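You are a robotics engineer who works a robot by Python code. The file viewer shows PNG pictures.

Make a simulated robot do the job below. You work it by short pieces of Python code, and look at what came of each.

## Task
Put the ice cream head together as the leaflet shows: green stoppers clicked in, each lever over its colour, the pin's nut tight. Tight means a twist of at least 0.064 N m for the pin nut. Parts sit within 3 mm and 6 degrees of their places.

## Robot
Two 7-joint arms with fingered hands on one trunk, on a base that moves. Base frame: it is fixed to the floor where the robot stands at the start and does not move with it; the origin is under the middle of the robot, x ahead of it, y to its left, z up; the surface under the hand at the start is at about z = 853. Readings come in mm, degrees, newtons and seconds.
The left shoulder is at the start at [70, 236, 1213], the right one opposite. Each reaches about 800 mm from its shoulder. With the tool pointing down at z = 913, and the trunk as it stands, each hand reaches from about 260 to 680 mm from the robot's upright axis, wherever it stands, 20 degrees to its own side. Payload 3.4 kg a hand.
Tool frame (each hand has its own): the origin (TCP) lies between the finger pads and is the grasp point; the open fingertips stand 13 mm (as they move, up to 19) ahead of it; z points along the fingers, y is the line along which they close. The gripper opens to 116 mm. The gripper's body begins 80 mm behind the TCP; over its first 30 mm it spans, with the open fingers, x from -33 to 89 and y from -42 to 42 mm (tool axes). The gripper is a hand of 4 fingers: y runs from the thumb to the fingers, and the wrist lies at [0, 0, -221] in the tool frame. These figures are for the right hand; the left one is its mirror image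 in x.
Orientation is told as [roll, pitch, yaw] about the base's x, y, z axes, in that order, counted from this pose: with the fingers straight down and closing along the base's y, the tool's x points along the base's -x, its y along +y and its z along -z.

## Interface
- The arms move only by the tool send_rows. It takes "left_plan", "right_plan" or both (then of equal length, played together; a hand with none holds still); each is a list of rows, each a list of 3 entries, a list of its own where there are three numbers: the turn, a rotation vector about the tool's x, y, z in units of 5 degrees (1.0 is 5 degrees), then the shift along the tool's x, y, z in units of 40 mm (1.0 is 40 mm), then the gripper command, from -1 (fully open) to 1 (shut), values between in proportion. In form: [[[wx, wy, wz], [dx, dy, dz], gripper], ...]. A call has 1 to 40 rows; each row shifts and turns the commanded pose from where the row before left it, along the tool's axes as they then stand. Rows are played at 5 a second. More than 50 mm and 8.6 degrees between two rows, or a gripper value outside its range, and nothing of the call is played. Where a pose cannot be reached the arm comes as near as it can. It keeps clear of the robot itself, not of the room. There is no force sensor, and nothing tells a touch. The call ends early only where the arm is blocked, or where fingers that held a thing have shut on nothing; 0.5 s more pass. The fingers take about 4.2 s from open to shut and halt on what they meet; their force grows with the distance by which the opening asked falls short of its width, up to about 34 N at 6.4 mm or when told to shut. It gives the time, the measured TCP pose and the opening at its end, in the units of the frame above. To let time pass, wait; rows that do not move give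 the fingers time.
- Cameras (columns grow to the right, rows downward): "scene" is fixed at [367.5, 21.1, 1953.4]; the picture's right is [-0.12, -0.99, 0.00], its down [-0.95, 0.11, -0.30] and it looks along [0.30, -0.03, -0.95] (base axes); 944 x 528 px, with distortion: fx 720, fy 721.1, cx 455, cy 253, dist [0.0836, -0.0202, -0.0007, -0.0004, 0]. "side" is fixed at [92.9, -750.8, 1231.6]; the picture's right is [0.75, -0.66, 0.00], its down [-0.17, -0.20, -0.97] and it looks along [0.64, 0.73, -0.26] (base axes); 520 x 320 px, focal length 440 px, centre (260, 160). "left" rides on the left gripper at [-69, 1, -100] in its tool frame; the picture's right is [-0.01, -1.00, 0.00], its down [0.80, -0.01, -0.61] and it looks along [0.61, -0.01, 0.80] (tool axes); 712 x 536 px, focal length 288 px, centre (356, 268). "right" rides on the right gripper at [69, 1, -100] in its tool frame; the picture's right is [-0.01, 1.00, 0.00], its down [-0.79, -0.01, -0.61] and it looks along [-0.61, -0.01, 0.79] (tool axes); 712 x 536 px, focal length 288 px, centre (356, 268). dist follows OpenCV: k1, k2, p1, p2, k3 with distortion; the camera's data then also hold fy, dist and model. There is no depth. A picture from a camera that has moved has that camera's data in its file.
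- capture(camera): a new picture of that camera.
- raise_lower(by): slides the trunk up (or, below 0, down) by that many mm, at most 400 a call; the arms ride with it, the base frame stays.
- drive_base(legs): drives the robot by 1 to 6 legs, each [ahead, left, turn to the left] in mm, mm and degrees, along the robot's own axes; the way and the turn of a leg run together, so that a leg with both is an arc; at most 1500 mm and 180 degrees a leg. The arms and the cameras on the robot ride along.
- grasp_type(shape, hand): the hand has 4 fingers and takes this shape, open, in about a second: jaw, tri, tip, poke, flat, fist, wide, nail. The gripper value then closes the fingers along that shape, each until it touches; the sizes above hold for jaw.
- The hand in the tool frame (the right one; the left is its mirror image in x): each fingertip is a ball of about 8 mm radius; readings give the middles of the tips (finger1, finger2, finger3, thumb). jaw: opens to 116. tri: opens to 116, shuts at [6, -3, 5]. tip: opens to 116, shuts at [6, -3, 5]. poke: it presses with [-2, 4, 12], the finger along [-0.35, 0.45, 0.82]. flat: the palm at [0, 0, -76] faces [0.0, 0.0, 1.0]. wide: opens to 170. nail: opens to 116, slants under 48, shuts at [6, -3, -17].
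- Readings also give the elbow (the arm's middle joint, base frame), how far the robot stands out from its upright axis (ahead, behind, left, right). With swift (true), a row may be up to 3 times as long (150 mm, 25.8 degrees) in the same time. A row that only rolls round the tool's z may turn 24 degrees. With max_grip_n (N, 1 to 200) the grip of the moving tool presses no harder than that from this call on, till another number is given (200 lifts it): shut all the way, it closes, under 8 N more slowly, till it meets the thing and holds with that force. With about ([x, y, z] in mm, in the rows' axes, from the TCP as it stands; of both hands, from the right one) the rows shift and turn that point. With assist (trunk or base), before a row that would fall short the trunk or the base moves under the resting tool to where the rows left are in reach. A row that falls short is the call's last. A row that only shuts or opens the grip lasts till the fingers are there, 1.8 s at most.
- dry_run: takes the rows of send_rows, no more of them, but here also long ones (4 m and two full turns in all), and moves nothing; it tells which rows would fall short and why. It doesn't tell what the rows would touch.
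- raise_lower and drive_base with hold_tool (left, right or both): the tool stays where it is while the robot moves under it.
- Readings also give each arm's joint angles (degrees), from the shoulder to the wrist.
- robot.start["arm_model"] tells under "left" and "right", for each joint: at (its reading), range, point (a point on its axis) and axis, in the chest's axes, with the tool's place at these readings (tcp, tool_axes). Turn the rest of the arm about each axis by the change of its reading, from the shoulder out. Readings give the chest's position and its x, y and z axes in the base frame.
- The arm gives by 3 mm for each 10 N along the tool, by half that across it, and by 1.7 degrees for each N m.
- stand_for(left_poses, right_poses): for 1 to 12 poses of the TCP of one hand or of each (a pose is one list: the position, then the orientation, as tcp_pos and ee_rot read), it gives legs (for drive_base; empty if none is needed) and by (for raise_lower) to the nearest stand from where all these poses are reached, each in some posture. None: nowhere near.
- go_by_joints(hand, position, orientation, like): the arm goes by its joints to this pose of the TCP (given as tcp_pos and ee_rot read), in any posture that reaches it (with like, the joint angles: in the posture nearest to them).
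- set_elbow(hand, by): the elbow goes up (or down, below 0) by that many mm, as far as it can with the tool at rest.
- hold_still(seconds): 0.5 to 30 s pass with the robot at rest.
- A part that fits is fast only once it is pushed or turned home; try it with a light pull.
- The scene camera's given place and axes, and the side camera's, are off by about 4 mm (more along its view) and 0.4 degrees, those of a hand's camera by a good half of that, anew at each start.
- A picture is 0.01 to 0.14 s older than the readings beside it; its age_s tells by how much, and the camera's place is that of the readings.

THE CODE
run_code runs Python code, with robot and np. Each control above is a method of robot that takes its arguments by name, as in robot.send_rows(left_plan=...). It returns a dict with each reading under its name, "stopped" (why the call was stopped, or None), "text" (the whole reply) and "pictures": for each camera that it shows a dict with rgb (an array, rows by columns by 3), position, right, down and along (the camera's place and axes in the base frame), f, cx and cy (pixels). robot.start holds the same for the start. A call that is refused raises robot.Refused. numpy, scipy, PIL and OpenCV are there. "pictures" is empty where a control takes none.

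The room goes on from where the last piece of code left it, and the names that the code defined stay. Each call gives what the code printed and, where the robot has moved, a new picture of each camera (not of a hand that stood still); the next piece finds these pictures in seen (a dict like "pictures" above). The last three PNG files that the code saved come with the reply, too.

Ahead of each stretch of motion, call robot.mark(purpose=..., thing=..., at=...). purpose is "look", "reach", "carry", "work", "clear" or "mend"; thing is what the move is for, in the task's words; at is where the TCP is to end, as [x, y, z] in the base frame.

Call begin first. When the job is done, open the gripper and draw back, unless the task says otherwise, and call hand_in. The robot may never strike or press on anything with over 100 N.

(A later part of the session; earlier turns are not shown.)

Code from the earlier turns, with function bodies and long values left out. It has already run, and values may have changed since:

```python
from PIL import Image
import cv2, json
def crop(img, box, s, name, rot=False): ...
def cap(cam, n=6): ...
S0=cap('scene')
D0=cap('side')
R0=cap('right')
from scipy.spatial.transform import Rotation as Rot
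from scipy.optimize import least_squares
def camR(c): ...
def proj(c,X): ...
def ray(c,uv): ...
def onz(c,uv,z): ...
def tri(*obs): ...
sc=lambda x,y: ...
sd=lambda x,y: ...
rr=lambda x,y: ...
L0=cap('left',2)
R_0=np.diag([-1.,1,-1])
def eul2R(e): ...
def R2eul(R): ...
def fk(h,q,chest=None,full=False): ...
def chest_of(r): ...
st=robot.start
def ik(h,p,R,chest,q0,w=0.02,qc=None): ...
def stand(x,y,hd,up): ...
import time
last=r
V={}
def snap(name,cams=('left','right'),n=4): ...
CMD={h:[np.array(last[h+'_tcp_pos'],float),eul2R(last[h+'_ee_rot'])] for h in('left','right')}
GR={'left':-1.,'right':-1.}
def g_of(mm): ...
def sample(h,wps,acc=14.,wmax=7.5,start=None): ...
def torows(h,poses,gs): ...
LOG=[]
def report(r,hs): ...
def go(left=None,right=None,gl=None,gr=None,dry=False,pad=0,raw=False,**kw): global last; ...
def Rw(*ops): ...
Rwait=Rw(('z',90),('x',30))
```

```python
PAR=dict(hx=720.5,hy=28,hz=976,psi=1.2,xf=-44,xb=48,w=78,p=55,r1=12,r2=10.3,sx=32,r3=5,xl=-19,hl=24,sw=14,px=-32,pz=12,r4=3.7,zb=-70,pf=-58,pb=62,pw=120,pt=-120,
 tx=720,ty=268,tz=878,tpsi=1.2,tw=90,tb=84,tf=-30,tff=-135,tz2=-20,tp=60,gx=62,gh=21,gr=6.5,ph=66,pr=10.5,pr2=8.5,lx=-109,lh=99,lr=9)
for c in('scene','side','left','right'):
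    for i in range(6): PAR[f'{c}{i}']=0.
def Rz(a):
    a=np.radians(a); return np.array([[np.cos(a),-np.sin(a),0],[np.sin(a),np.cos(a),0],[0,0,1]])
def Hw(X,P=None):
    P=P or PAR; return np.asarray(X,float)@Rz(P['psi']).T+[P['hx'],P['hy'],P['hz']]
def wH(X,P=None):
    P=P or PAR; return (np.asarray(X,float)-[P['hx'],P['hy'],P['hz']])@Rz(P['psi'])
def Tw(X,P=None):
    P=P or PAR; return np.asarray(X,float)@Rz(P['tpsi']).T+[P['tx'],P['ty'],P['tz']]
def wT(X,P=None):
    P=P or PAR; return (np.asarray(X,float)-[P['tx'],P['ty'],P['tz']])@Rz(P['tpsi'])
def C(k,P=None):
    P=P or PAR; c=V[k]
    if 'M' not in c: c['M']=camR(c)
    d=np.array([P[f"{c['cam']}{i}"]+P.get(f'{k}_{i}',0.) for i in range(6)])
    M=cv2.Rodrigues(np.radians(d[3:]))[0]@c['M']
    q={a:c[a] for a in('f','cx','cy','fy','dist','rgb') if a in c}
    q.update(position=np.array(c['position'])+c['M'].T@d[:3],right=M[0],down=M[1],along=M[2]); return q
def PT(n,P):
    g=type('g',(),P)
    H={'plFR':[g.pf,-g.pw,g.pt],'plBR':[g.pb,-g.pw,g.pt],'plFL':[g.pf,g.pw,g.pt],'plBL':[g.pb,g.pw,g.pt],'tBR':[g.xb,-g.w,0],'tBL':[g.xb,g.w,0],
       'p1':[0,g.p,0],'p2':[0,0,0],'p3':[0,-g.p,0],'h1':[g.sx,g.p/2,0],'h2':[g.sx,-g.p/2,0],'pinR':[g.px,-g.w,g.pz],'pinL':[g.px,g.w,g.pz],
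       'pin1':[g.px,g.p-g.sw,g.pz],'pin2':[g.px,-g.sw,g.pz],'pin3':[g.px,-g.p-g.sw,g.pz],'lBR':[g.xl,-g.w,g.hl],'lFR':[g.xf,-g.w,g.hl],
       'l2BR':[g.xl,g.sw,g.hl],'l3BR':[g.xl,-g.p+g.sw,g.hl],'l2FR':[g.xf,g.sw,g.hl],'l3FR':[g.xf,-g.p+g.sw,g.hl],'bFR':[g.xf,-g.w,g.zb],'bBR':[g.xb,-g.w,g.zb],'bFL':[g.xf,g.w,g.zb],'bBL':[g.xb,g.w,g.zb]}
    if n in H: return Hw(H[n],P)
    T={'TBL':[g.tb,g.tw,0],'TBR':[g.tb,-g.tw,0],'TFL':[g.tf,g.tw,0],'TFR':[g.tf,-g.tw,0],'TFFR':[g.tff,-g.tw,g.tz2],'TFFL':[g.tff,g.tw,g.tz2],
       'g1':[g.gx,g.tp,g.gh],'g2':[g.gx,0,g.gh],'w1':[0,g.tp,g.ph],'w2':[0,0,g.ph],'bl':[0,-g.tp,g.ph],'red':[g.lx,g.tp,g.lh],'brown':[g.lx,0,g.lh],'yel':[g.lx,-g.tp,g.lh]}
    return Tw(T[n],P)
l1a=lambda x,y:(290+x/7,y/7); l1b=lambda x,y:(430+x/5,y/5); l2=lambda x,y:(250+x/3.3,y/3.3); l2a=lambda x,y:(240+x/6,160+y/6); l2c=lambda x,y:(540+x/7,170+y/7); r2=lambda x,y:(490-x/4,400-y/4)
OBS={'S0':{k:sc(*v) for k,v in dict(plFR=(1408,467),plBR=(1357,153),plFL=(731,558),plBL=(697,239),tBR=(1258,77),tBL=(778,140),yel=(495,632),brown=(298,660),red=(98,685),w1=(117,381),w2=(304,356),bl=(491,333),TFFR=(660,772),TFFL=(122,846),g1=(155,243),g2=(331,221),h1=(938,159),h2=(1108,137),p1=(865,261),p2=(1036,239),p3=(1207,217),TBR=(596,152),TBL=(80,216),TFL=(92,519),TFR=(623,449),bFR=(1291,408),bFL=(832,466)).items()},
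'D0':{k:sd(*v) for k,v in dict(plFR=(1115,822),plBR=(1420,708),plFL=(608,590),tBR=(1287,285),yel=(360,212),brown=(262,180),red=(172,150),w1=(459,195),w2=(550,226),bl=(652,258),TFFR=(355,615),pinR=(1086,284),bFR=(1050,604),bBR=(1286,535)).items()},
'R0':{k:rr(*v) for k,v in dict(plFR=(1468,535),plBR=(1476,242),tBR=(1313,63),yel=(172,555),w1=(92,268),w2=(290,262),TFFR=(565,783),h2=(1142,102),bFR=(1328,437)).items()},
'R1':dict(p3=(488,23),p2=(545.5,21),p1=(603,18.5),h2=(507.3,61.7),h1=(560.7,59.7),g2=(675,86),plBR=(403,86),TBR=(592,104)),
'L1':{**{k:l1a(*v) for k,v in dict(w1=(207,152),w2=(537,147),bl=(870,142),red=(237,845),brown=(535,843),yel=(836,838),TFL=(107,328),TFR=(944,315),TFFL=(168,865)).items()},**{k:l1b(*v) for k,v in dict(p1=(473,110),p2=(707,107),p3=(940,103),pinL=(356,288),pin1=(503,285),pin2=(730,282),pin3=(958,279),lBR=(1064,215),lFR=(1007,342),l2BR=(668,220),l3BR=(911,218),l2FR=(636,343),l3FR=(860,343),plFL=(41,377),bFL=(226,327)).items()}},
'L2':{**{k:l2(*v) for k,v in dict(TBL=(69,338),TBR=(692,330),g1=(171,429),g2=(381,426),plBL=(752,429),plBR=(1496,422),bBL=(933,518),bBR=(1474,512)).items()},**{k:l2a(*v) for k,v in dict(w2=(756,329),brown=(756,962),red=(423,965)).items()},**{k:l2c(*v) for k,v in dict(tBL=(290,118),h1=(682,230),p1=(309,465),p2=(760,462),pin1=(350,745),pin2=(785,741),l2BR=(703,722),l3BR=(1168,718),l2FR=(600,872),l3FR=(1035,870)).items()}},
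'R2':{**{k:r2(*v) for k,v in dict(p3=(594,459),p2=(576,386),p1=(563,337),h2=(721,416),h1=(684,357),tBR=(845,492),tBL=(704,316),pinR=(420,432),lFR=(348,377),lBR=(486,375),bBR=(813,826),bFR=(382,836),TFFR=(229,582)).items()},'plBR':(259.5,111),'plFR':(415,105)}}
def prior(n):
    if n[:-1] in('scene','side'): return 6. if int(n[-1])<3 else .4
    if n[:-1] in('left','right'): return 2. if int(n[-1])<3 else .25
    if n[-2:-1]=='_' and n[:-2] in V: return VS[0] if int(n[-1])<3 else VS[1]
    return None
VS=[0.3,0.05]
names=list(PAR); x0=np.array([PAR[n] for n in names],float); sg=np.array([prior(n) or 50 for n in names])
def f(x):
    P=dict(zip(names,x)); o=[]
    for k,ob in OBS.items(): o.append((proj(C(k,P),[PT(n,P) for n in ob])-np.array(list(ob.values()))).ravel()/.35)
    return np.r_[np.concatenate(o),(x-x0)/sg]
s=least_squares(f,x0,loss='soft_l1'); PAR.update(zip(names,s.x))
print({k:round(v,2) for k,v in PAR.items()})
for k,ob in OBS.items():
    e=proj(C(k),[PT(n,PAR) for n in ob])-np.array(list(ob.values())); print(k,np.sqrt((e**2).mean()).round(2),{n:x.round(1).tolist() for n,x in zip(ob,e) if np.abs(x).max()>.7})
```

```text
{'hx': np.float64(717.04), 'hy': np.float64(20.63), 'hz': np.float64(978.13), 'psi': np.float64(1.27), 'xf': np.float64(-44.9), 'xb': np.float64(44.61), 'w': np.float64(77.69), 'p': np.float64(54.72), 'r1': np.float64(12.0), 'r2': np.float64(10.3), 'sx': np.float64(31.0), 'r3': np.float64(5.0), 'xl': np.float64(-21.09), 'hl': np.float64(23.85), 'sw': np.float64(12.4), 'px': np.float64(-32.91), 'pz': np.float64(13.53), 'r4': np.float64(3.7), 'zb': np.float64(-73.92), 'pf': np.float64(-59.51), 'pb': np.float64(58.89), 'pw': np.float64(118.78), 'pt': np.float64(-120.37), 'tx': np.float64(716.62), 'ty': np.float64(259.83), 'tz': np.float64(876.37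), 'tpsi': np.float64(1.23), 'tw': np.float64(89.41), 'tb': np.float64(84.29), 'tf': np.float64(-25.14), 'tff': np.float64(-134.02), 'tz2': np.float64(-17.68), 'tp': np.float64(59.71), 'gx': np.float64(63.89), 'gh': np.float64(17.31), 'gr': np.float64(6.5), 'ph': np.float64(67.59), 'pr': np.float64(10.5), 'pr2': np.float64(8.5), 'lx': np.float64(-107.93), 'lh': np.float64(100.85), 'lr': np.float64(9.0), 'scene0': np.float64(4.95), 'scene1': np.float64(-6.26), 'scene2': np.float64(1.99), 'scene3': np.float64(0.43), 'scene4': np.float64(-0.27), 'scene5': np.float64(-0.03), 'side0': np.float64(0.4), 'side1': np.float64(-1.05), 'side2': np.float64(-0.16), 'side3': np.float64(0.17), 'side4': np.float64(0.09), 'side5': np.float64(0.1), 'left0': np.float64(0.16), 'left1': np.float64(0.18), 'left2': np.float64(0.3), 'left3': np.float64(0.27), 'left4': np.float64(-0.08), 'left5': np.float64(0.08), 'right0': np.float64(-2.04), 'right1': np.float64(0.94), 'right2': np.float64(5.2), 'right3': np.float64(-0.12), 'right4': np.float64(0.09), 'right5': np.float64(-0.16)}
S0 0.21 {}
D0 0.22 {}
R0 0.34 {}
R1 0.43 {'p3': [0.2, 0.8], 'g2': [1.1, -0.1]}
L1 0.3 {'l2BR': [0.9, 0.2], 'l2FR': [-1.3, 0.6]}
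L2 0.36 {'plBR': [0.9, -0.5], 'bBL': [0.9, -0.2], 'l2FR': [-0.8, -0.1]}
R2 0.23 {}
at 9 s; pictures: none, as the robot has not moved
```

```python
from scipy.ndimage import map_coordinates, gaussian_filter1d, binary_dilation
def seg(a,b,n=12,m=.08): 
    t=np.linspace(m,1-m,n)[:,None]; return np.array(a,float)*(1-t)+np.array(b,float)*t
def circ(c,r,ax='z',n=28,a0=0,a1=360):
    t=np.radians(np.linspace(a0,a1,n,endpoint=(a1-a0)<360)); u,v=np.cos(t)*r,np.sin(t)*r; z=0*t
    return np.array(c,float)+np.stack({'z':[u,v,z],'y':[u,z,v]}[ax],1)
def PRIM(P):
    g=type('g',(),P); H={}
    H['p1']=circ([0,g.p,0],g.r1);H['p2']=circ([0,0,0],g.r2);H['p3']=circ([0,-g.p,0],g.r1)
    H['h1']=circ([g.sx,g.p/2,0],g.r3,n=16);H['h2']=circ([g.sx,-g.p/2,0],g.r3,n=16)
    for n,y in dict(pinR=-g.w,pinL=g.w,pin1=g.p-g.sw,pin2=-g.sw,pin3=-g.p-g.sw).items(): H[n]=circ([g.px,y,g.pz],g.r4,'y',12)
    H['tB']=seg([g.xb,-g.w,0],[g.xb,g.w,0],20);H['tL']=seg([g.xl,g.w,0],[g.xb,g.w,0]);H['tR']=seg([g.xl,-g.w,0],[g.xb,-g.w,0])
    H['vBL']=seg([g.xb,g.w,0],[g.xb,g.w,g.zb]);H['vBR']=seg([g.xb,-g.w,0],[g.xb,-g.w,g.zb]);H['vFR']=seg([g.xf,-g.w,g.hl],[g.xf,-g.w,g.zb]);H['vFL']=seg([g.xf,g.w,g.hl],[g.xf,g.w,g.zb])
    H['bB']=seg([g.xb,-g.w,g.zb],[g.xb,g.w,g.zb]);H['bF']=seg([g.xf,-g.w,g.zb],[g.xf,g.w,g.zb]);H['bL']=seg([g.xf,g.w,g.zb],[g.xb,g.w,g.zb]);H['bR']=seg([g.xf,-g.w,g.zb],[g.xb,-g.w,g.zb])
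    for i,(a,b) in enumerate([(g.w,g.p+g.sw),(g.p-g.sw,g.sw),(-g.sw,-g.p+g.sw),(-g.p-g.sw,-g.w)],1):
        H[f'l{i}F']=seg([g.xf,a,g.hl],[g.xf,b,g.hl],5,.2);H[f'l{i}B']=seg([g.xl,a,g.hl],[g.xl,b,g.hl],5,.2)
        H[f'l{i}L']=seg([g.xf,a,g.hl],[g.xl,a,g.hl],5,.2);H[f'l{i}R']=seg([g.xf,b,g.hl],[g.xl,b,g.hl],5,.2)
    H['plB']=seg([g.pb,-g.pw,g.pt],[g.pb,g.pw,g.pt],20);H['plF']=seg([g.pf,-g.pw,g.pt],[g.pf,g.pw,g.pt],20);H['plL']=seg([g.pf,g.pw,g.pt],[g.pb,g.pw,g.pt]);H['plR']=seg([g.pf,-g.pw,g.pt],[g.pb,-g.pw,g.pt])
    T={'TB':seg([g.tb,-g.tw,0],[g.tb,g.tw,0],20),'TF':seg([g.tf,-g.tw,0],[g.tf,g.tw,0],20),'TL':seg([g.tf,g.tw,0],[g.tb,g.tw,0]),'TR':seg([g.tf,-g.tw,0],[g.tb,-g.tw,0]),
       'T2F':seg([g.tff,-g.tw,g.tz2],[g.tff,g.tw,g.tz2],20),'T2L':seg([g.tff,g.tw,g.tz2],[g.tf-10,g.tw,g.tz2]),'T2R':seg([g.tff,-g.tw,g.tz2],[g.tf-10,-g.tw,g.tz2])}
    Rh=Rz(g.psi).T;Rt=Rz(g.tpsi).T;oh=np.array([g.hx,g.hy,g.hz]);ot=np.array([g.tx,g.ty,g.tz])
    return {**{k:v@Rh+oh for k,v in H.items()},**{k:v@Rt+ot for k,v in T.items()}}
def hidden(c,X):
    g=type('g',(),PAR); o=wH(c['position']); Xh=wH(X); d=o-Xh; hid=np.zeros(len(X),bool)
    B=[([g.xf,-g.w,g.zb],[g.xb,g.w,0]),([-35,-72,g.pt],[35,72,g.zb])]+[([g.xf,b,0],[g.xl,a,g.hl]) for a,b in [(g.w,g.p+g.sw),(g.p-g.sw,g.sw),(-g.sw,-g.p+g.sw),(-g.p-g.sw,-g.w)]]
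    for lo,hi in B:
        with np.errstate(all='ignore'):
            t1=(np.array(lo)+.1-Xh)/d;t2=(np.array(hi)-.1-Xh)/d
        a=np.minimum(t1,t2).max(1);b=np.maximum(t1,t2).min(1); hid|=(a<b)&(b>0)&(a<1)
    return hid
def fmask(k):
    c=V[k]
    if 'mask' not in c:
        a=c['rgb']; m=(a[...,1]>a[...,0]*1.3+6)&(np.abs(a[...,2]-a[...,1])<.22*a[...,1]+4)
        m=cv2.morphologyEx(m.astype(np.uint8),cv2.MORPH_OPEN,np.ones((4,4),np.uint8))>0
        c['mask']=binary_dilation(m,iterations=3)
    return c['mask']
def edge(img,uv,nr,rng=2.5,thr=10):
    t=np.arange(-rng-1.5,rng+1.51,.1); Q=uv[:,None]+nr[:,None]*t[None,:,None]; tg=np.stack([-nr[:,1],nr[:,0]],1)
    pr=np.mean([np.stack([map_coordinates(img[...,ch],[(Q+s*tg[:,None])[...,1]-.5,(Q+s*tg[:,None])[...,0]-.5],order=1,mode='nearest') for ch in range(3)],-1) for s in(-.7,0,.7)],0)
    gm=np.sqrt((gaussian_filter1d(pr,5,axis=1,order=1,mode='nearest')**2).mean(-1))*10
    ins=np.abs(t)<=rng; gi=gm[:,ins]; j=gi.argmax(1); ok=(j>0)&(j<ins.sum()-1)&(gi.max(1)>thr)
    return t[ins][j],ok
MEAS={}
def measure(k,prims,rng=2.,thr=9):
    c=C(k); PR=PRIM(PAR); out=[]; h,w=c['rgb'].shape[:2]; m=fmask(k)
    for n in prims:
        X=PR[n]; uv=proj(c,X); tg=np.gradient(uv,axis=0)
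        if n[:2] in('p1','p2','p3','h1','h2','pi'): tg=np.roll(uv,-1,0)-np.roll(uv,1,0)
        tg/=np.linalg.norm(tg,axis=1)[:,None]; nr=np.stack([tg[:,1],-tg[:,0]],1)
        ok=(uv[:,0]>3)&(uv[:,0]<w-3)&(uv[:,1]>3)&(uv[:,1]<h-3)&~hidden(c,X)&((X-c['position'])@c['along']>20)
        ok&=~m[np.clip(uv[:,1].astype(int),0,h-1),np.clip(uv[:,0].astype(int),0,w-1)]
        d,o2=edge(c['rgb'],uv,nr,rng,thr); ok&=o2
        if ok.any(): out.append((n,np.where(ok)[0],(uv+nr*d[:,None])[ok],nr[ok]))
    MEAS[k]=out
def eres(k,P,PR):
    M=MEAS[k]; X=np.concatenate([PR[n][i] for n,i,_,_ in M]); uv=np.concatenate([a[2] for a in M]); nr=np.concatenate([a[3] for a in M])
    return ((proj(C(k,P),X)-uv)*nr).sum(1)
holes=['p1','p2','p3','h1','h2']; lugs=[f'l{i}{s}' for i in(1,2,3,4) for s in 'FBLR']; body=['tB','tL','tR','vBL','vBR','vFR','vFL','bB','bF','bL','bR']; plate=['plB','plF','plL','plR']; tray=['TB','TF','TL','TR','T2F','T2L','T2R']
USE={'S0':holes+body+plate+['TB','TF','TR','T2F','T2R'],'D0':body+['pinR'],'R0':['h2','tB','vBR','bF','plR','plB','T2F','T2R'],'R1':holes+['tB','tL','vBR','plR','plB','TB'],'R2':holes+body+['pinR','plB','plF','l4F','l3F','l2F'],
 'L1':holes+body+lugs+['pinL','pin1','pin2','pin3','plL']+tray,'L2':holes+body+lugs[4:]+['pin1','pin2','plL']+tray}
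FIX={'p':55.,'tp':60.}
def ba(views,free=None,pts=True):
    for k in views:
        if V[k]['cam'] in('left','right'):
            for i in range(6): PAR.setdefault(f'{k}_{i}',0.)
    PAR.update(FIX)
    nm=[n for n in (free or PAR) if n not in FIX]; xs=np.array([PAR[n] for n in nm],float); sg=np.array([prior(n) or 30 for n in nm]); xp=np.array([0 if prior(n) else PAR[n] for n in nm])
    def f(x):
        P={**PAR,**dict(zip(nm,x))}; PR=PRIM(P); o=[eres(k,P,PR)/.45 for k in views]
        if pts:
            for k in views:
                if k in OBS: o.append((proj(C(k,P),[PT(n,P) for n in OBS[k]])-np.array(list(OBS[k].values()))).ravel()/.4)
        o=np.concatenate(o); o=np.sign(o)*np.sqrt(2*np.log1p(o*o/2))
        return np.r_[o,(x-xp)/sg]
    s=least_squares(f,xs,method='lm',max_nfev=12*len(nm)+50,diff_step=None); PAR.update(zip(nm,map(float,s.x)))
def show(ks=None):
    print({k:round(float(v),2) for k,v in PAR.items() if not prior(k)})
    for c in('scene','side','left','right'): print(c,np.array([PAR[f'{c}{i}'] for i in range(6)]))
    PR=PRIM(PAR)
    for k in ks or USE:
        e=eres(k,PAR,PR); print(k,len(e),round(1.48*np.median(np.abs(e)),2),np.array([PAR.get(f'{k}_{i}',0) for i in range(6)]))
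t=time.time()
for it in range(2):
    for k in USE: measure(k,USE[k])
    ba(list(USE))
show(); print(time.time()-t)
def overlay(k,box,s,name,curves,rot=False,col=(255,0,0),gam=1):
    c=C(k) if isinstance(k,str) else k
    im=Image.fromarray((255*(np.clip(c['rgb'],0,255)/255)**gam).astype(np.uint8)).crop(box); im=np.array(im.resize((int(im.width*s),int(im.height*s)),Image.BICUBIC))
    for X in curves:
        for u in np.atleast_2d(proj(c,X)):
            if np.abs(u).max()<5000: cv2.circle(im,(int((u[0]-box[0])*s),int((u[1]-box[1])*s)),1,col,-1)
    im=Image.fromarray(im); (im.rotate(180) if rot else im).save(name)
def sph(c,X,r,n=40):
    d=X-c['position']; L=np.linalg.norm(d); d=d/L; a=np.cross(d,[1,.3,0]);a/=np.linalg.norm(a);b=np.cross(d,a); t=np.linspace(0,2*np.pi,n,endpoint=False)[:,None]
    return X-d*r*r/L+(a*np.cos(t)+b*np.sin(t))*r*np.sqrt(1-r*r/L/L)
c=C('L2'); tcp=np.array(V['L2']['position'])-V['L2']['R']@[-68.8,0.4,-99.6]
overlay('L2',(240,160,490,340),6,'a.png',[sph(c,tcp+V['L2']['R']@[a*19,b*25.3,5],8) for a in(1,-1) for b in(1,-1)])
overlay('L2',(440,100,712,310),5,'b.png',[PRIM(PAR)[n] for n in USE['L2']])
```

```text
{'hx': 717.34, 'hy': 20.48, 'hz': 978.59, 'psi': 1.12, 'xf': -45.06, 'xb': 45.13, 'w': 78.1, 'p': 55.0, 'r1': 12.31, 'r2': 10.34, 'sx': 31.01, 'r3': 4.79, 'xl': -20.96, 'hl': 23.9, 'sw': 12.43, 'px': -32.8, 'pz': 13.47, 'r4': 3.62, 'zb': -75.21, 'pf': -59.87, 'pb': 59.98, 'pw': 119.59, 'pt': -120.04, 'tx': 717.54, 'ty': 260.49, 'tz': 876.91, 'tpsi': 1.14, 'tw': 89.89, 'tb': 85.09, 'tf': -25.11, 'tff': -134.9, 'tz2': -18.62, 'tp': 60.0, 'gx': 64.15, 'gh': 16.48, 'gr': 6.5, 'ph': 66.51, 'pr': 10.5, 'pr2': 8.5, 'lx': -108.28, 'lh': 99.93, 'lr': 9.0}
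scene [ 3.6  -0.94 -2.27  0.12 -0.35 -0.14]
side [-1.95 -1.9  -2.44  0.2  -0.06  0.19]
left [-1.45  0.73 -0.7   0.09 -0.16 -0.05]
right [-2.16  0.93  3.88 -0.02  0.14 -0.14]
S0 321 0.15 [0 0 0 0 0 0]
D0 100 0.16 [0 0 0 0 0 0]
R0 94 0.29 [-0.12 -0.15  0.08 -0.03  0.04  0.04]
R1 187 0.29 [ 0.01  0.26 -0.12  0.04 -0.03 -0.03]
R2 226 0.29 [ 0.06 -0.1   0.13 -0.01 -0.01 -0.02]
L1 301 0.16 [-0.23  0.17  0.19  0.07  0.01  0.02]
L2 295 0.17 [ 0.2  -0.16 -0.2  -0.06 -0.02 -0.03]
8.745842218399048
at 9 s; pictures: a.png, b.png
```

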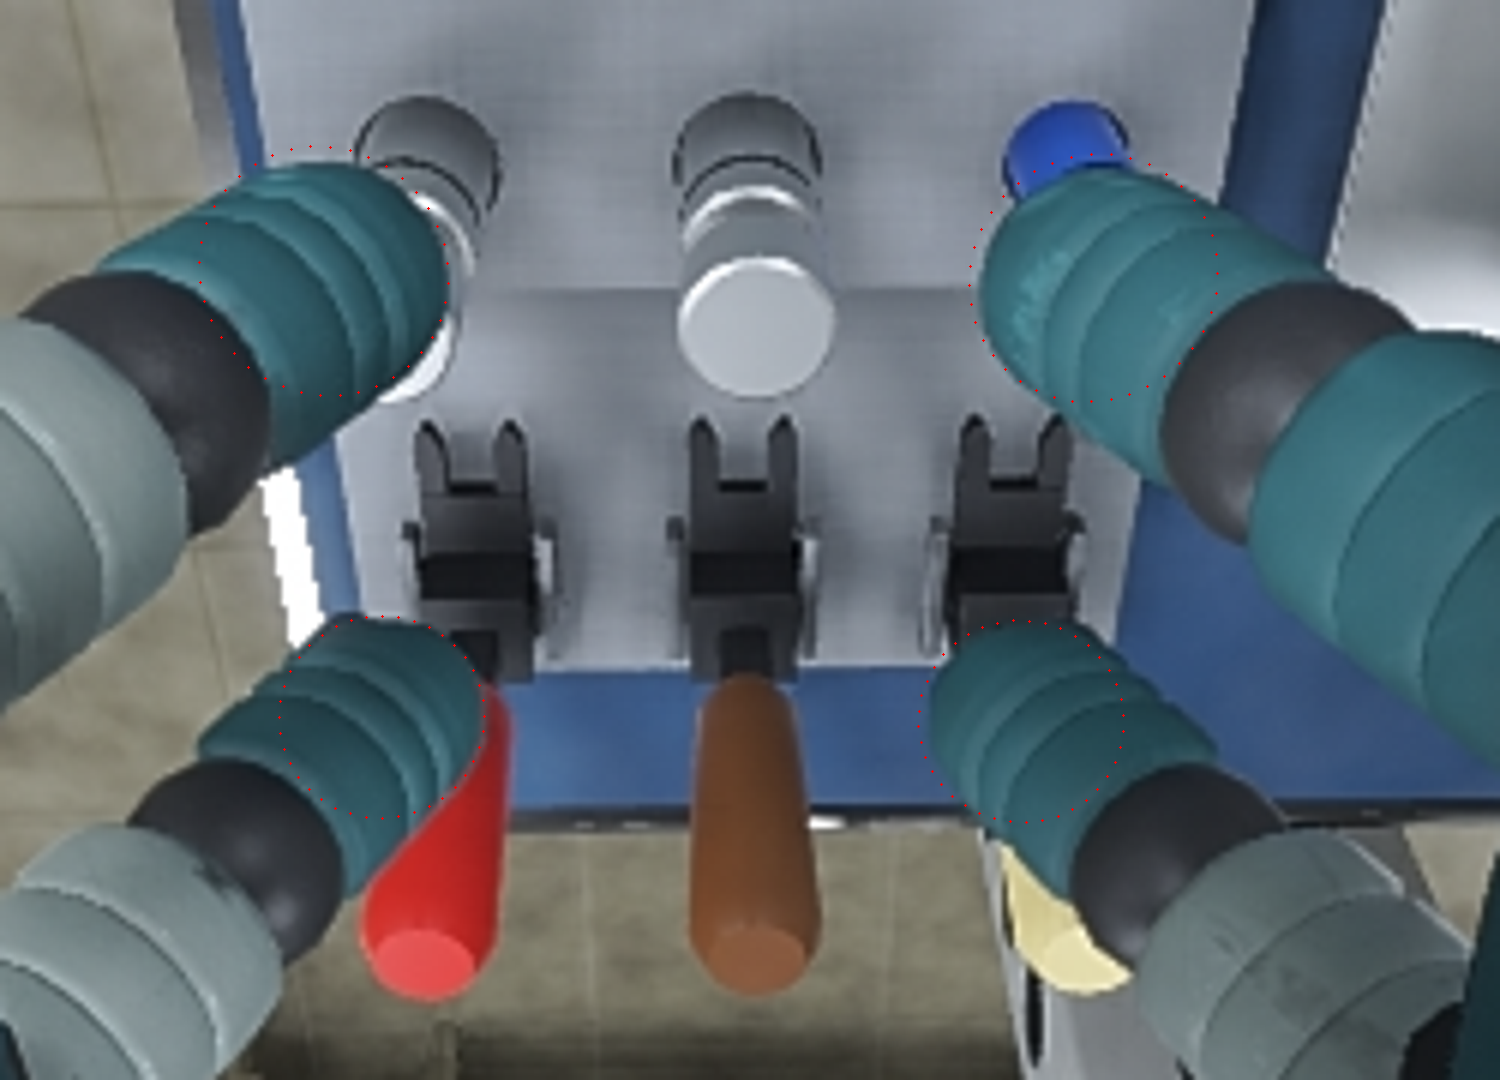

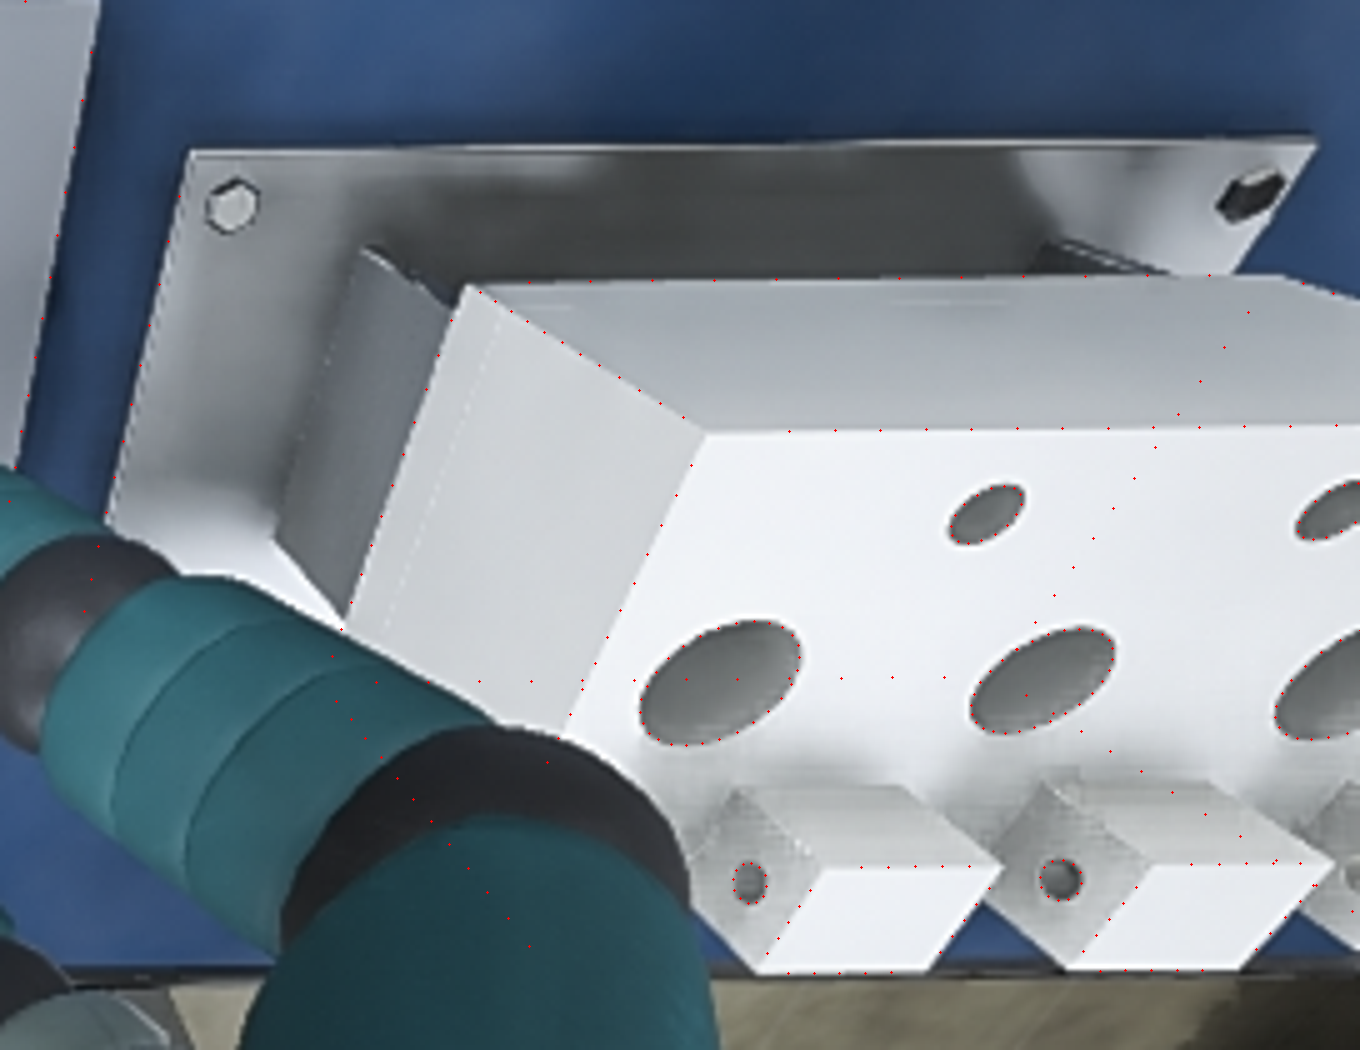

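```python
HE={}
def handeye():
    for h in('left','right'):
        ks=[k for k in V if V[k]['cam']==h and not V[k].get('dup')]
        Ms=Rot.from_matrix([camR(V[k])@V[k]['R'] for k in ks]).mean().as_matrix()
        ps=np.array([Ms.T@camR(V[k])@(np.array(V[k]['position'])-V[k]['tcp']) for k in ks])
        nom=np.array([-69. if h=='left' else 69,1,-100]); HE[h]=((ps.sum(0)+4*nom)/(len(ks)+4),Ms)
handeye(); print(HE)
def tool(k):
    c=V[k]; h=c['cam']; P={**PAR,**{f'{h}{i}':0 for i in range(6)}}; q=C(k,P)
    R=camR(q).T@HE[h][1]; return q['position']-R@HE[h][0],R
OFF={}
def setoff(k):
    h=V[k]['cam']; p,R=tool(k); OFF[h]=(p-V[k]['cmd'][0], R@V[k]['cmd'][1].T)
    print(k,'tool',p,R2eul(R),'minus cmd',OFF[h][0],np.degrees(Rot.from_matrix(OFF[h][1]).as_rotvec()))
def W(h,X,rot,a=(0,0,0),v=40,b=0):
    """waypoint that puts tool point a at X with orientation rot (true frame)"""
    R=eul2R(rot) if np.ndim(rot)==1 else rot
    return (np.array(X,float)-R@np.array(a,float)-OFF[h][0], OFF[h][1].T@R, v, b)
def locate(k,prims,rng=2.5,loose=True):
    USE[k]=prims; old=list(VS)
    if loose: VS[:]=[.6,.08]
    for it in range(2):
        measure(k,prims,rng if it==0 else 1.5); ba([k],[f'{k}_{i}' for i in range(6)],False)
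    VS[:]=old; e=eres(k,PAR,PRIM(PAR)); print(k,len(e),'edge pts, px',round(1.48*np.median(np.abs(e)),2),np.array([PAR[f'{k}_{i}'] for i in range(6)]))
setoff('L2'); setoff('R2')
AF=np.array([19.,0,5]); Z=np.array([0,0,1.])
g2=Tw([PAR['gx'],0,10.5]); print(g2)
rs=[0,0,1.1]
robot.mark(purpose="reach", thing="green stopper", at=(g2-eul2R(rs)@AF).tolist())
go(left=[W('left',g2+24*Z,rs,AF)],gl=26)
snap('3',('left',)); locate('L3',['TB','TL','TR','vBL','bL','plL']); setoff('L3')
overlay('L3',(250,150,470,340),6,'a.png',[circ(Tw([PAR['gx'],0,0]),7.5),circ(Tw([PAR['gx'],0,PAR['gh']]),6.5)])
```

```text
{'left': (array([-68.89,   0.81, -99.56]), array([[-0.01, -1.  ,  0.  ],
       [ 0.79, -0.01, -0.61],
       [ 0.61, -0.  ,  0.79]])), 'right': (array([ 69.  ,   0.85, -99.39]), array([[-0.01,  1.  , -0.  ],
       [-0.79, -0.01, -0.61],
       [-0.61, -0.  ,  0.79]]))}
L2 tool [ 774.48  269.95 1089.06] [-0.17  0.04  0.04] minus cmd [-1.52 -1.05 -0.94] [-0.17  0.04  0.04]
R2 tool [ 703.53 -149.39 1004.08] [  0.23 -30.2   89.67] minus cmd [-1.47  0.61 -0.92] [ 0.2   0.2  -0.22]
[781.68 261.77 887.41]
8 rows, clock 10.7
left tcp [790.2, 265.6, 972.9] rot [0.1, 0.1, 0.6] off [-11.99   2.42  55.55] [-0.07  0.15 -0.46] gap 25.3 
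   tips [[-19.5, 21.6, 5.3], [19.5, 21.4, 5.3], [18.9, -21.1, 5.2], [-19.2, -21.5, 4.8]] 
   q [-66.7, 145.5, 34.7, 80.1, -58.8, 55.8, -63.2] elbow [541.7, 356.7, 1353.7] chest z 1282.9
L3 49 edge pts, px 0.15 [-1.2  -0.11  0.52  0.    0.03 -0.07]
L3 tool [790.89 264.9  972.49] [-0.1   0.11  0.58] minus cmd [-11.31   1.72  55.15] [-0.27  0.15 -0.48]
at 11 s; pictures: scene, left, side, a.png
```

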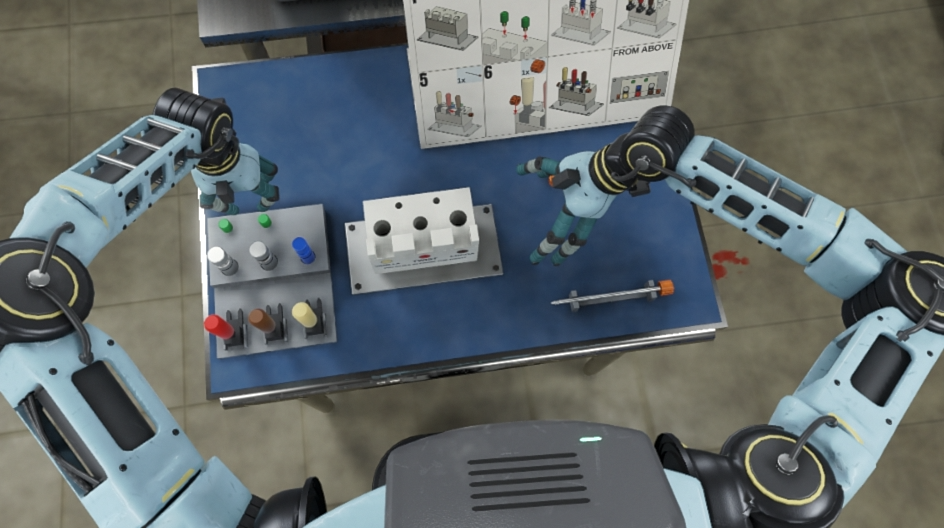

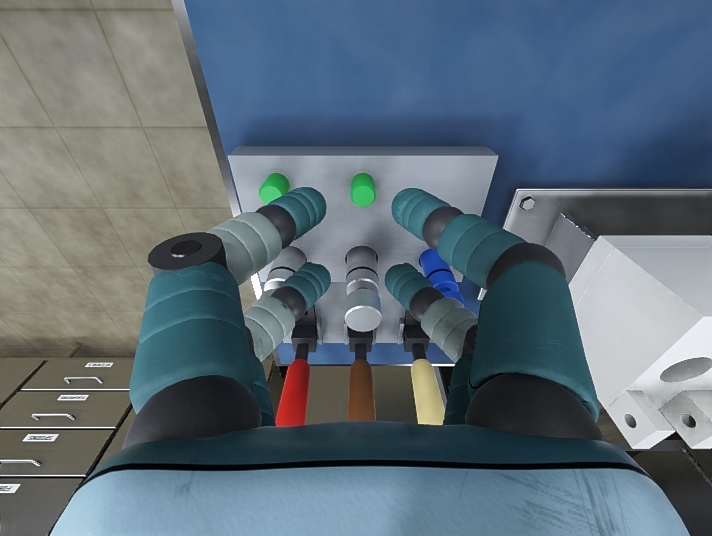

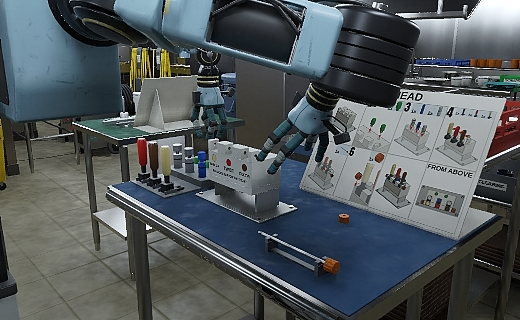

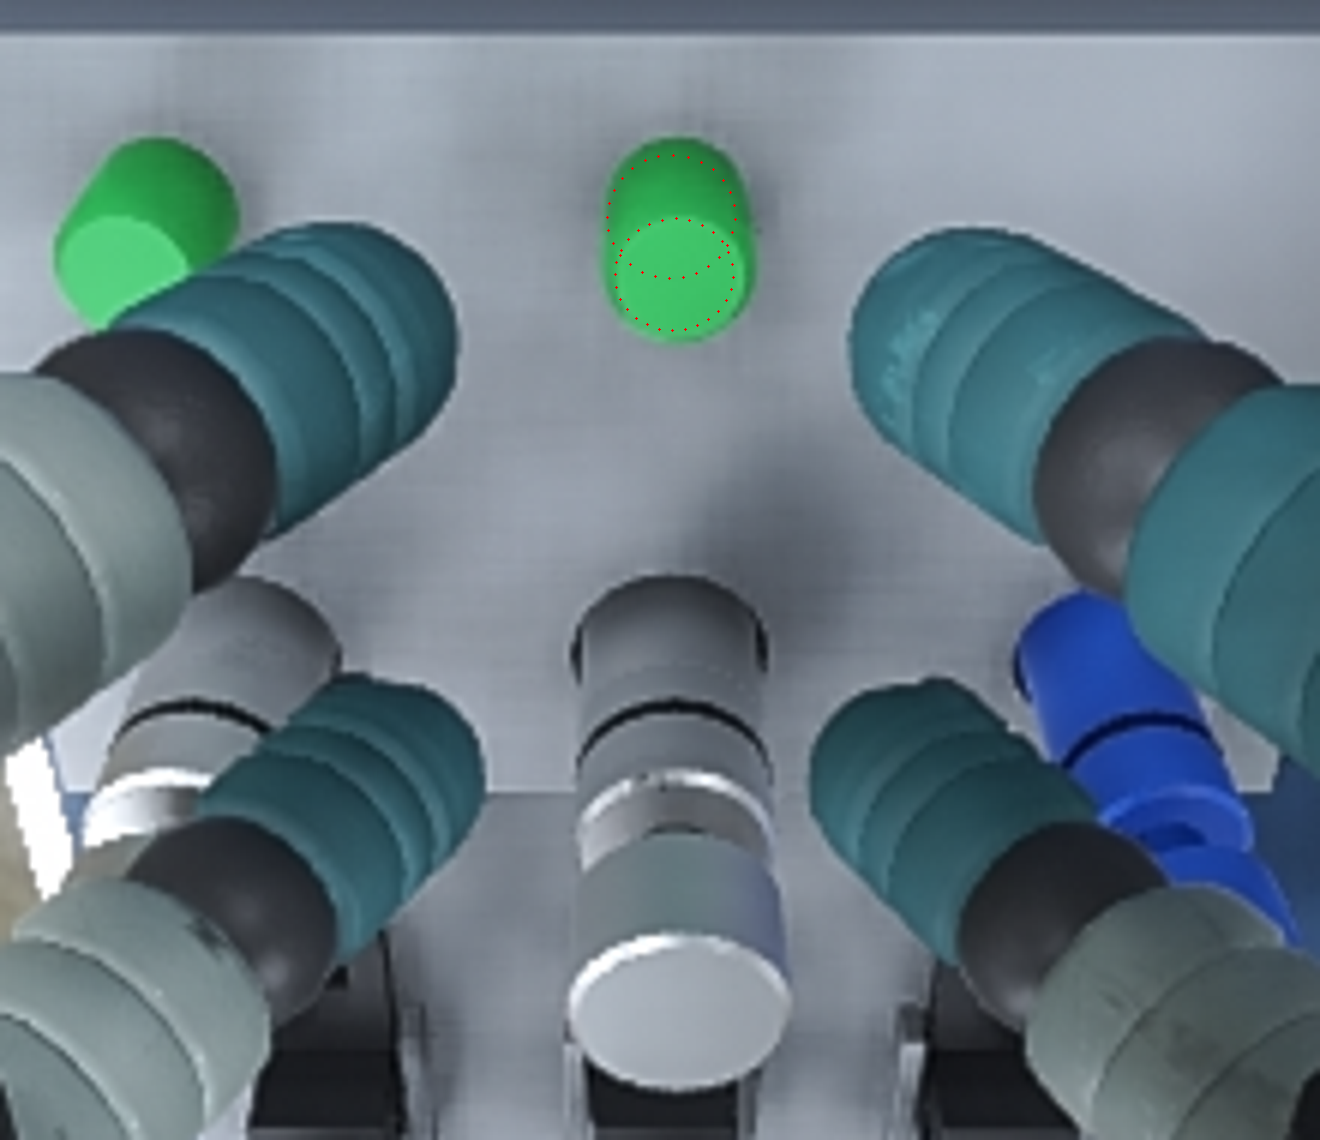

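```python
print(last['text'][:900])
ch=chest_of(last); q=np.array(last['left_joint angles']); p,T=fk('left',q,ch)
def selfmotion(h,q,ch,step,n):
    p,T=fk(h,q,ch); out=[]; prev=None
    def F(q):
        a,B=fk(h,q,ch); return np.r_[a-p,np.degrees(Rot.from_matrix(B@T.T).as_rotvec())*3]
    for i in range(n):
        J=np.stack([(F(q+1e-3*e)-F(q))/1e-3 for e in np.eye(7)],1); nv=np.linalg.svd(J)[2][-1]
        if prev is None: nv*=np.sign(step)*np.sign(fk(h,q+nv*.1,ch,True)[2][3][2]-fk(h,q,ch,True)[2][3][2])
        else: nv*=np.sign(nv@prev)
        prev=nv; q=q+nv*abs(step)
        for k in range(3): q=q-np.linalg.pinv(J)@F(q)
        out.append((q.copy(),fk(h,q,ch,True)[2][3]))
    return out
for q_,e in selfmotion('left',q,ch,-3,90)[::5]: print(q_.round(0),e.round(0))
```

```text
clock: 10.7
left_tcp_pos: [790.2, 265.6, 972.9]
left_ee_rot: [0.1, 0.1, 0.6]
left_finger_gap: 25.3
left_shape: tri
left_fingertips: [[-19.5, 21.6, 5.3], [19.5, 21.4, 5.3], [18.9, -21.1, 5.2], [-19.2, -21.5, 4.8]]
left_joint angles: [-66.7, 145.5, 34.7, 80.1, -58.8, 55.8, -63.2]
left_elbow: [541.7, 356.7, 1353.7]
left hand out of reach, approached as far as the arm can: row 5 (row 5: joint 1, 2 at its end (1 is at the shoulder); short by 5.0 mm and 0.0 degrees)
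right_tcp_pos: [703.1, -149.3, 1004.6]
right_ee_rot: [0.2, -30.2, 89.7]
right_finger_gap: 115.8
right_shape: jaw
right_fingertips: [[19.3, 65.0, 4.9], [-18.6, 66.1, 3.9], [-19.6, -64.9, 5.1], [18.7, -65.8, 4.9]]
right_joint angles: [63.9, 56.8, -74.0, 106.9, -83.8, 66.2, 43.7]
right_elbow: [477.6, -468.5, 1215.7]
left joints allow a turn about the tool's z of: [100.0, -230.0]
trunk travel left (down, up): [-790.0, 150.0]
robot x, y
[-68. 145.  36.  80. -61.  57. -63.] [ 543.  361. 1351.]
[-72. 140.  46.  80. -69.  61. -60.] [ 538.  375. 1332.]
[-78. 137.  56.  80. -76.  66. -58.] [ 533.  387. 1312.]
[-85. 134.  66.  80. -83.  71. -57.] [ 528.  394. 1291.]
[-92. 132.  77.  80. -89.  76. -57.] [ 524.  399. 1271.]
[-99. 132.  88.  80. -94.  80. -57.] [ 520.  401. 1250.]
[-106.  132.   99.   80. -100.   85.  -58.] [ 516.  400. 1230.]
[-114.  133.  109.   80. -106.   89.  -59.] [ 513.  397. 1209.]
[-120.  135.  120.   80. -112.   94.  -60.] [ 510.  390. 1188.]
[-127.  139.  130.   80. -119.   98.  -62.] [ 507.  380. 1167.]
[-132.  143.  140.   80. -126.  103.  -65.] [ 504.  367. 1147.]
[-136.  148.  149.   80. -134.  107.  -69.] [ 503.  350. 1128.]
[-139.  153.  158.   80. -143.  110.  -73.] [ 502.  329. 1111.]
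[-142.  159.  165.   80. -153.  114.  -79.] [ 502.  306. 1098.]
[-143.  165.  173.   80. -162.  116.  -84.] [ 503.  281. 1089.]
[-143.  172.  180.   80. -172.  117.  -91.] [ 504.  256. 1084.]
[-143.  178.  186.   80. -182.  117.  -97.] [ 507.  230. 1082.]
[-142.  184.  193.   80. -192.  116. -103.] [ 510.  204. 1085.]
at 11 s; pictures: none, as the robot has not moved
```

```python
qa=np.array(last['left_joint angles'])
for z0 in (973,1050):
  q0,_,_=ik('left',np.array([787,264,z0+1.5]),eul2R([0,0,.6]),ch,qa,qc=qa+(np.array([-50.2,139.8,36.1,87.8,-57.4,68.9,-63.0])-qa)*(z0-973)/117)
  for like in ([75,50,-95,90,-100,70,-55],[95,42,-115,85,-85,65,-55]):
    q1,e,m=ik('left',np.array([797,261,1040]),eul2R([0,0,1.1]),ch,np.array(like,float),qc=np.array(like,float))
    print(z0,q0.round(0),q1.round(0),e)
    for u in np.linspace(0,1,9):
        p,T,ps=fk('left',q0+(q1-q0)*u,ch,True); print('   ',p.round(0),R2eul(T).round(0),ps[3].round(0))
```

```text
973 [-66. 146.  33.  80. -57.  55. -64.] [ 87.  47. -89.  80. -92.  88. -57.] 0.001107426694363804
    [787. 264. 975.] [ 0. -0.  1.] [ 545.  355. 1357.]
    [ 780.  434. 1057.] [ 7. -7. 16.] [ 481.  407. 1397.]
    [ 719.  548. 1091.] [  6. -10.  31.] [ 412.  448. 1398.]
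    [ 657.  592. 1066.] [ 1. -7. 42.] [ 360.  476. 1362.]
    [ 634.  570. 1009.] [-6.  0. 45.] [ 341.  489. 1307.]
    [656. 499. 963.] [-11.   7.  40.] [ 360.  486. 1254.]
    [704. 408. 953.] [-14.   9.  28.] [ 409.  469. 1224.]
    [754. 322. 981.] [-11.   6.  14.] [ 471.  439. 1229.]
    [ 797.  261. 1040.] [ 0. -0.  1.] [ 525.  398. 1272.]
973 [-66. 146.  33.  80. -57.  55. -64.] [ 102.   46. -112.   80.  -79.   78.  -57.] 0.0006942634771906383
    [787. 264. 975.] [ 0. -0.  1.] [ 545.  355. 1357.]
    [ 777.  445. 1061.] [ 6. -8. 18.] [ 476.  409. 1401.]
    [ 708.  561. 1088.] [  3. -11.  35.] [ 402.  451. 1399.]
    [ 646.  594. 1049.] [-4. -6. 46.] [ 350.  479. 1359.]
    [633. 552. 985.] [-11.   3.  48.] [ 337.  490. 1300.]
    [666. 463. 942.] [-17.  10.  41.] [ 366.  485. 1250.]
    [715. 363. 942.] [-20.  11.  27.] [ 424.  465. 1231.]
    [759. 289. 977.] [-15.   7.  13.] [ 486.  433. 1255.]
    [ 797.  261. 1040.] [ 0. -0.  1.] [ 528.  392. 1317.]
1050 [-57. 143.  36.  83. -57.  65. -63.] [ 87.  47. -89.  80. -92.  88. -57.] 0.001107426694363804
    [ 787.  264. 1052.] [ 0. -0.  1.] [ 524.  366. 1388.]
    [ 772.  420. 1113.] [ 4. -7. 17.] [ 458.  415. 1412.]
    [ 715.  525. 1127.] [ 2. -8. 31.] [ 395.  453. 1400.]
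    [ 663.  566. 1091.] [-3. -5. 41.] [ 352.  479. 1358.]
    [ 647.  546. 1032.] [-9.  2. 43.] [ 341.  489. 1302.]
    [669. 482. 985.] [-13.   7.  37.] [ 365.  485. 1252.]
    [712. 397. 971.] [-15.   9.  26.] [ 414.  468. 1225.]
    [757. 317. 992.] [-11.   6.  13.] [ 474.  438. 1232.]
    [ 797.  261. 1040.] [ 0. -0.  1.] [ 525.  398. 1272.]
1050 [-57. 143.  36.  83. -57.  65. -63.] [ 102.   46. -112.   80.  -79.   78.  -57.] 0.0006942634771906383
    [ 787.  264. 1052.] [ 0. -0.  1.] [ 524.  366. 1388.]
    [ 769.  430. 1114.] [ 4. -7. 19.] [ 453.  417. 1415.]
    [ 706.  535. 1122.] [-1. -8. 35.] [ 386.  456. 1400.]
    [ 656.  565. 1074.] [-8. -3. 44.] [ 343.  481. 1353.]
    [ 650.  526. 1009.] [-15.   4.  45.] [ 339.  490. 1295.]
    [681. 444. 966.] [-20.  10.  37.] [ 372.  484. 1249.]
    [723. 352. 961.] [-21.  11.  25.] [ 429.  463. 1234.]
    [761. 284. 988.] [-15.   6.  12.] [ 488.  432. 1258.]
    [ 797.  261. 1040.] [ 0. -0.  1.] [ 528.  392. 1317.]
at 11 s; pictures: none, as the robot has not moved
```

```python
def sync(k):
    h=V[k]['cam']; p,R=tool(k); CMD[h]=[p.copy(),R.copy()]; OFF[h]=(np.zeros(3),np.eye(3)); V[k]['cmd']=(p.copy(),R.copy())
_rep=report
def report(r,hs):
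    _rep(r,hs)
    for l in r['text'].split('\n'):
        if l.split(':')[0] not in r or 'allow' in l: print('  !!',l)
sync('L3')
robot.mark(purpose="mend", thing="left arm posture for the green stopper", at=[797,261,1075])
go(left=[W('left',[780,266,1075],[0,0,1.1])])
try:
    last=robot.go_by_joints(hand='left',position=[797,261,1075],orientation=[0,0,1.1],like=[87,49,-86,82,-89,91,-57])
    CMD['left']=[np.array([797,261,1075.]),eul2R([0,0,1.1])]; report(last,['left']); print(last['clock'])
except robot.Refused as e: print('refused',e)
```

```text
6 rows, clock 12.4
left tcp [778.9, 266.7, 1075.3] rot [0.5, -0.3, 1.2] off [-1.1  0.7  0.3] [ 0.51 -0.29  0.1 ] gap 25.3 
   tips [[-19.5, 21.6, 5.3], [19.5, 21.4, 5.3], [18.9, -21.1, 5.2], [-19.2, -21.5, 4.8]] 
   q [-53.1, 140.5, 37.3, 87.0, -59.1, 67.7, -60.7] elbow [510.7, 374.6, 1398.0] chest z 1284.2
  !! left joints allow a turn about the tool's z of: [110.0, -230.0]
left tcp [796.7, 260.2, 1074.8] rot [-0.2, 0.1, 1.2] off [-0.3 -0.8 -0.2] [-0.2  0.1  0.1] gap 25.3 
   tips [[-19.5, 21.6, 5.3], [19.5, 21.4, 5.3], [18.9, -21.1, 5.2], [-19.2, -21.5, 4.8]] 
   q [89.0, 48.1, -85.5, 80.7, -91.1, 93.5, -56.3] elbow [526.3, 401.2, 1279.3] chest z 1281.3
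16.1
at 16 s; pictures: scene, left, side
```

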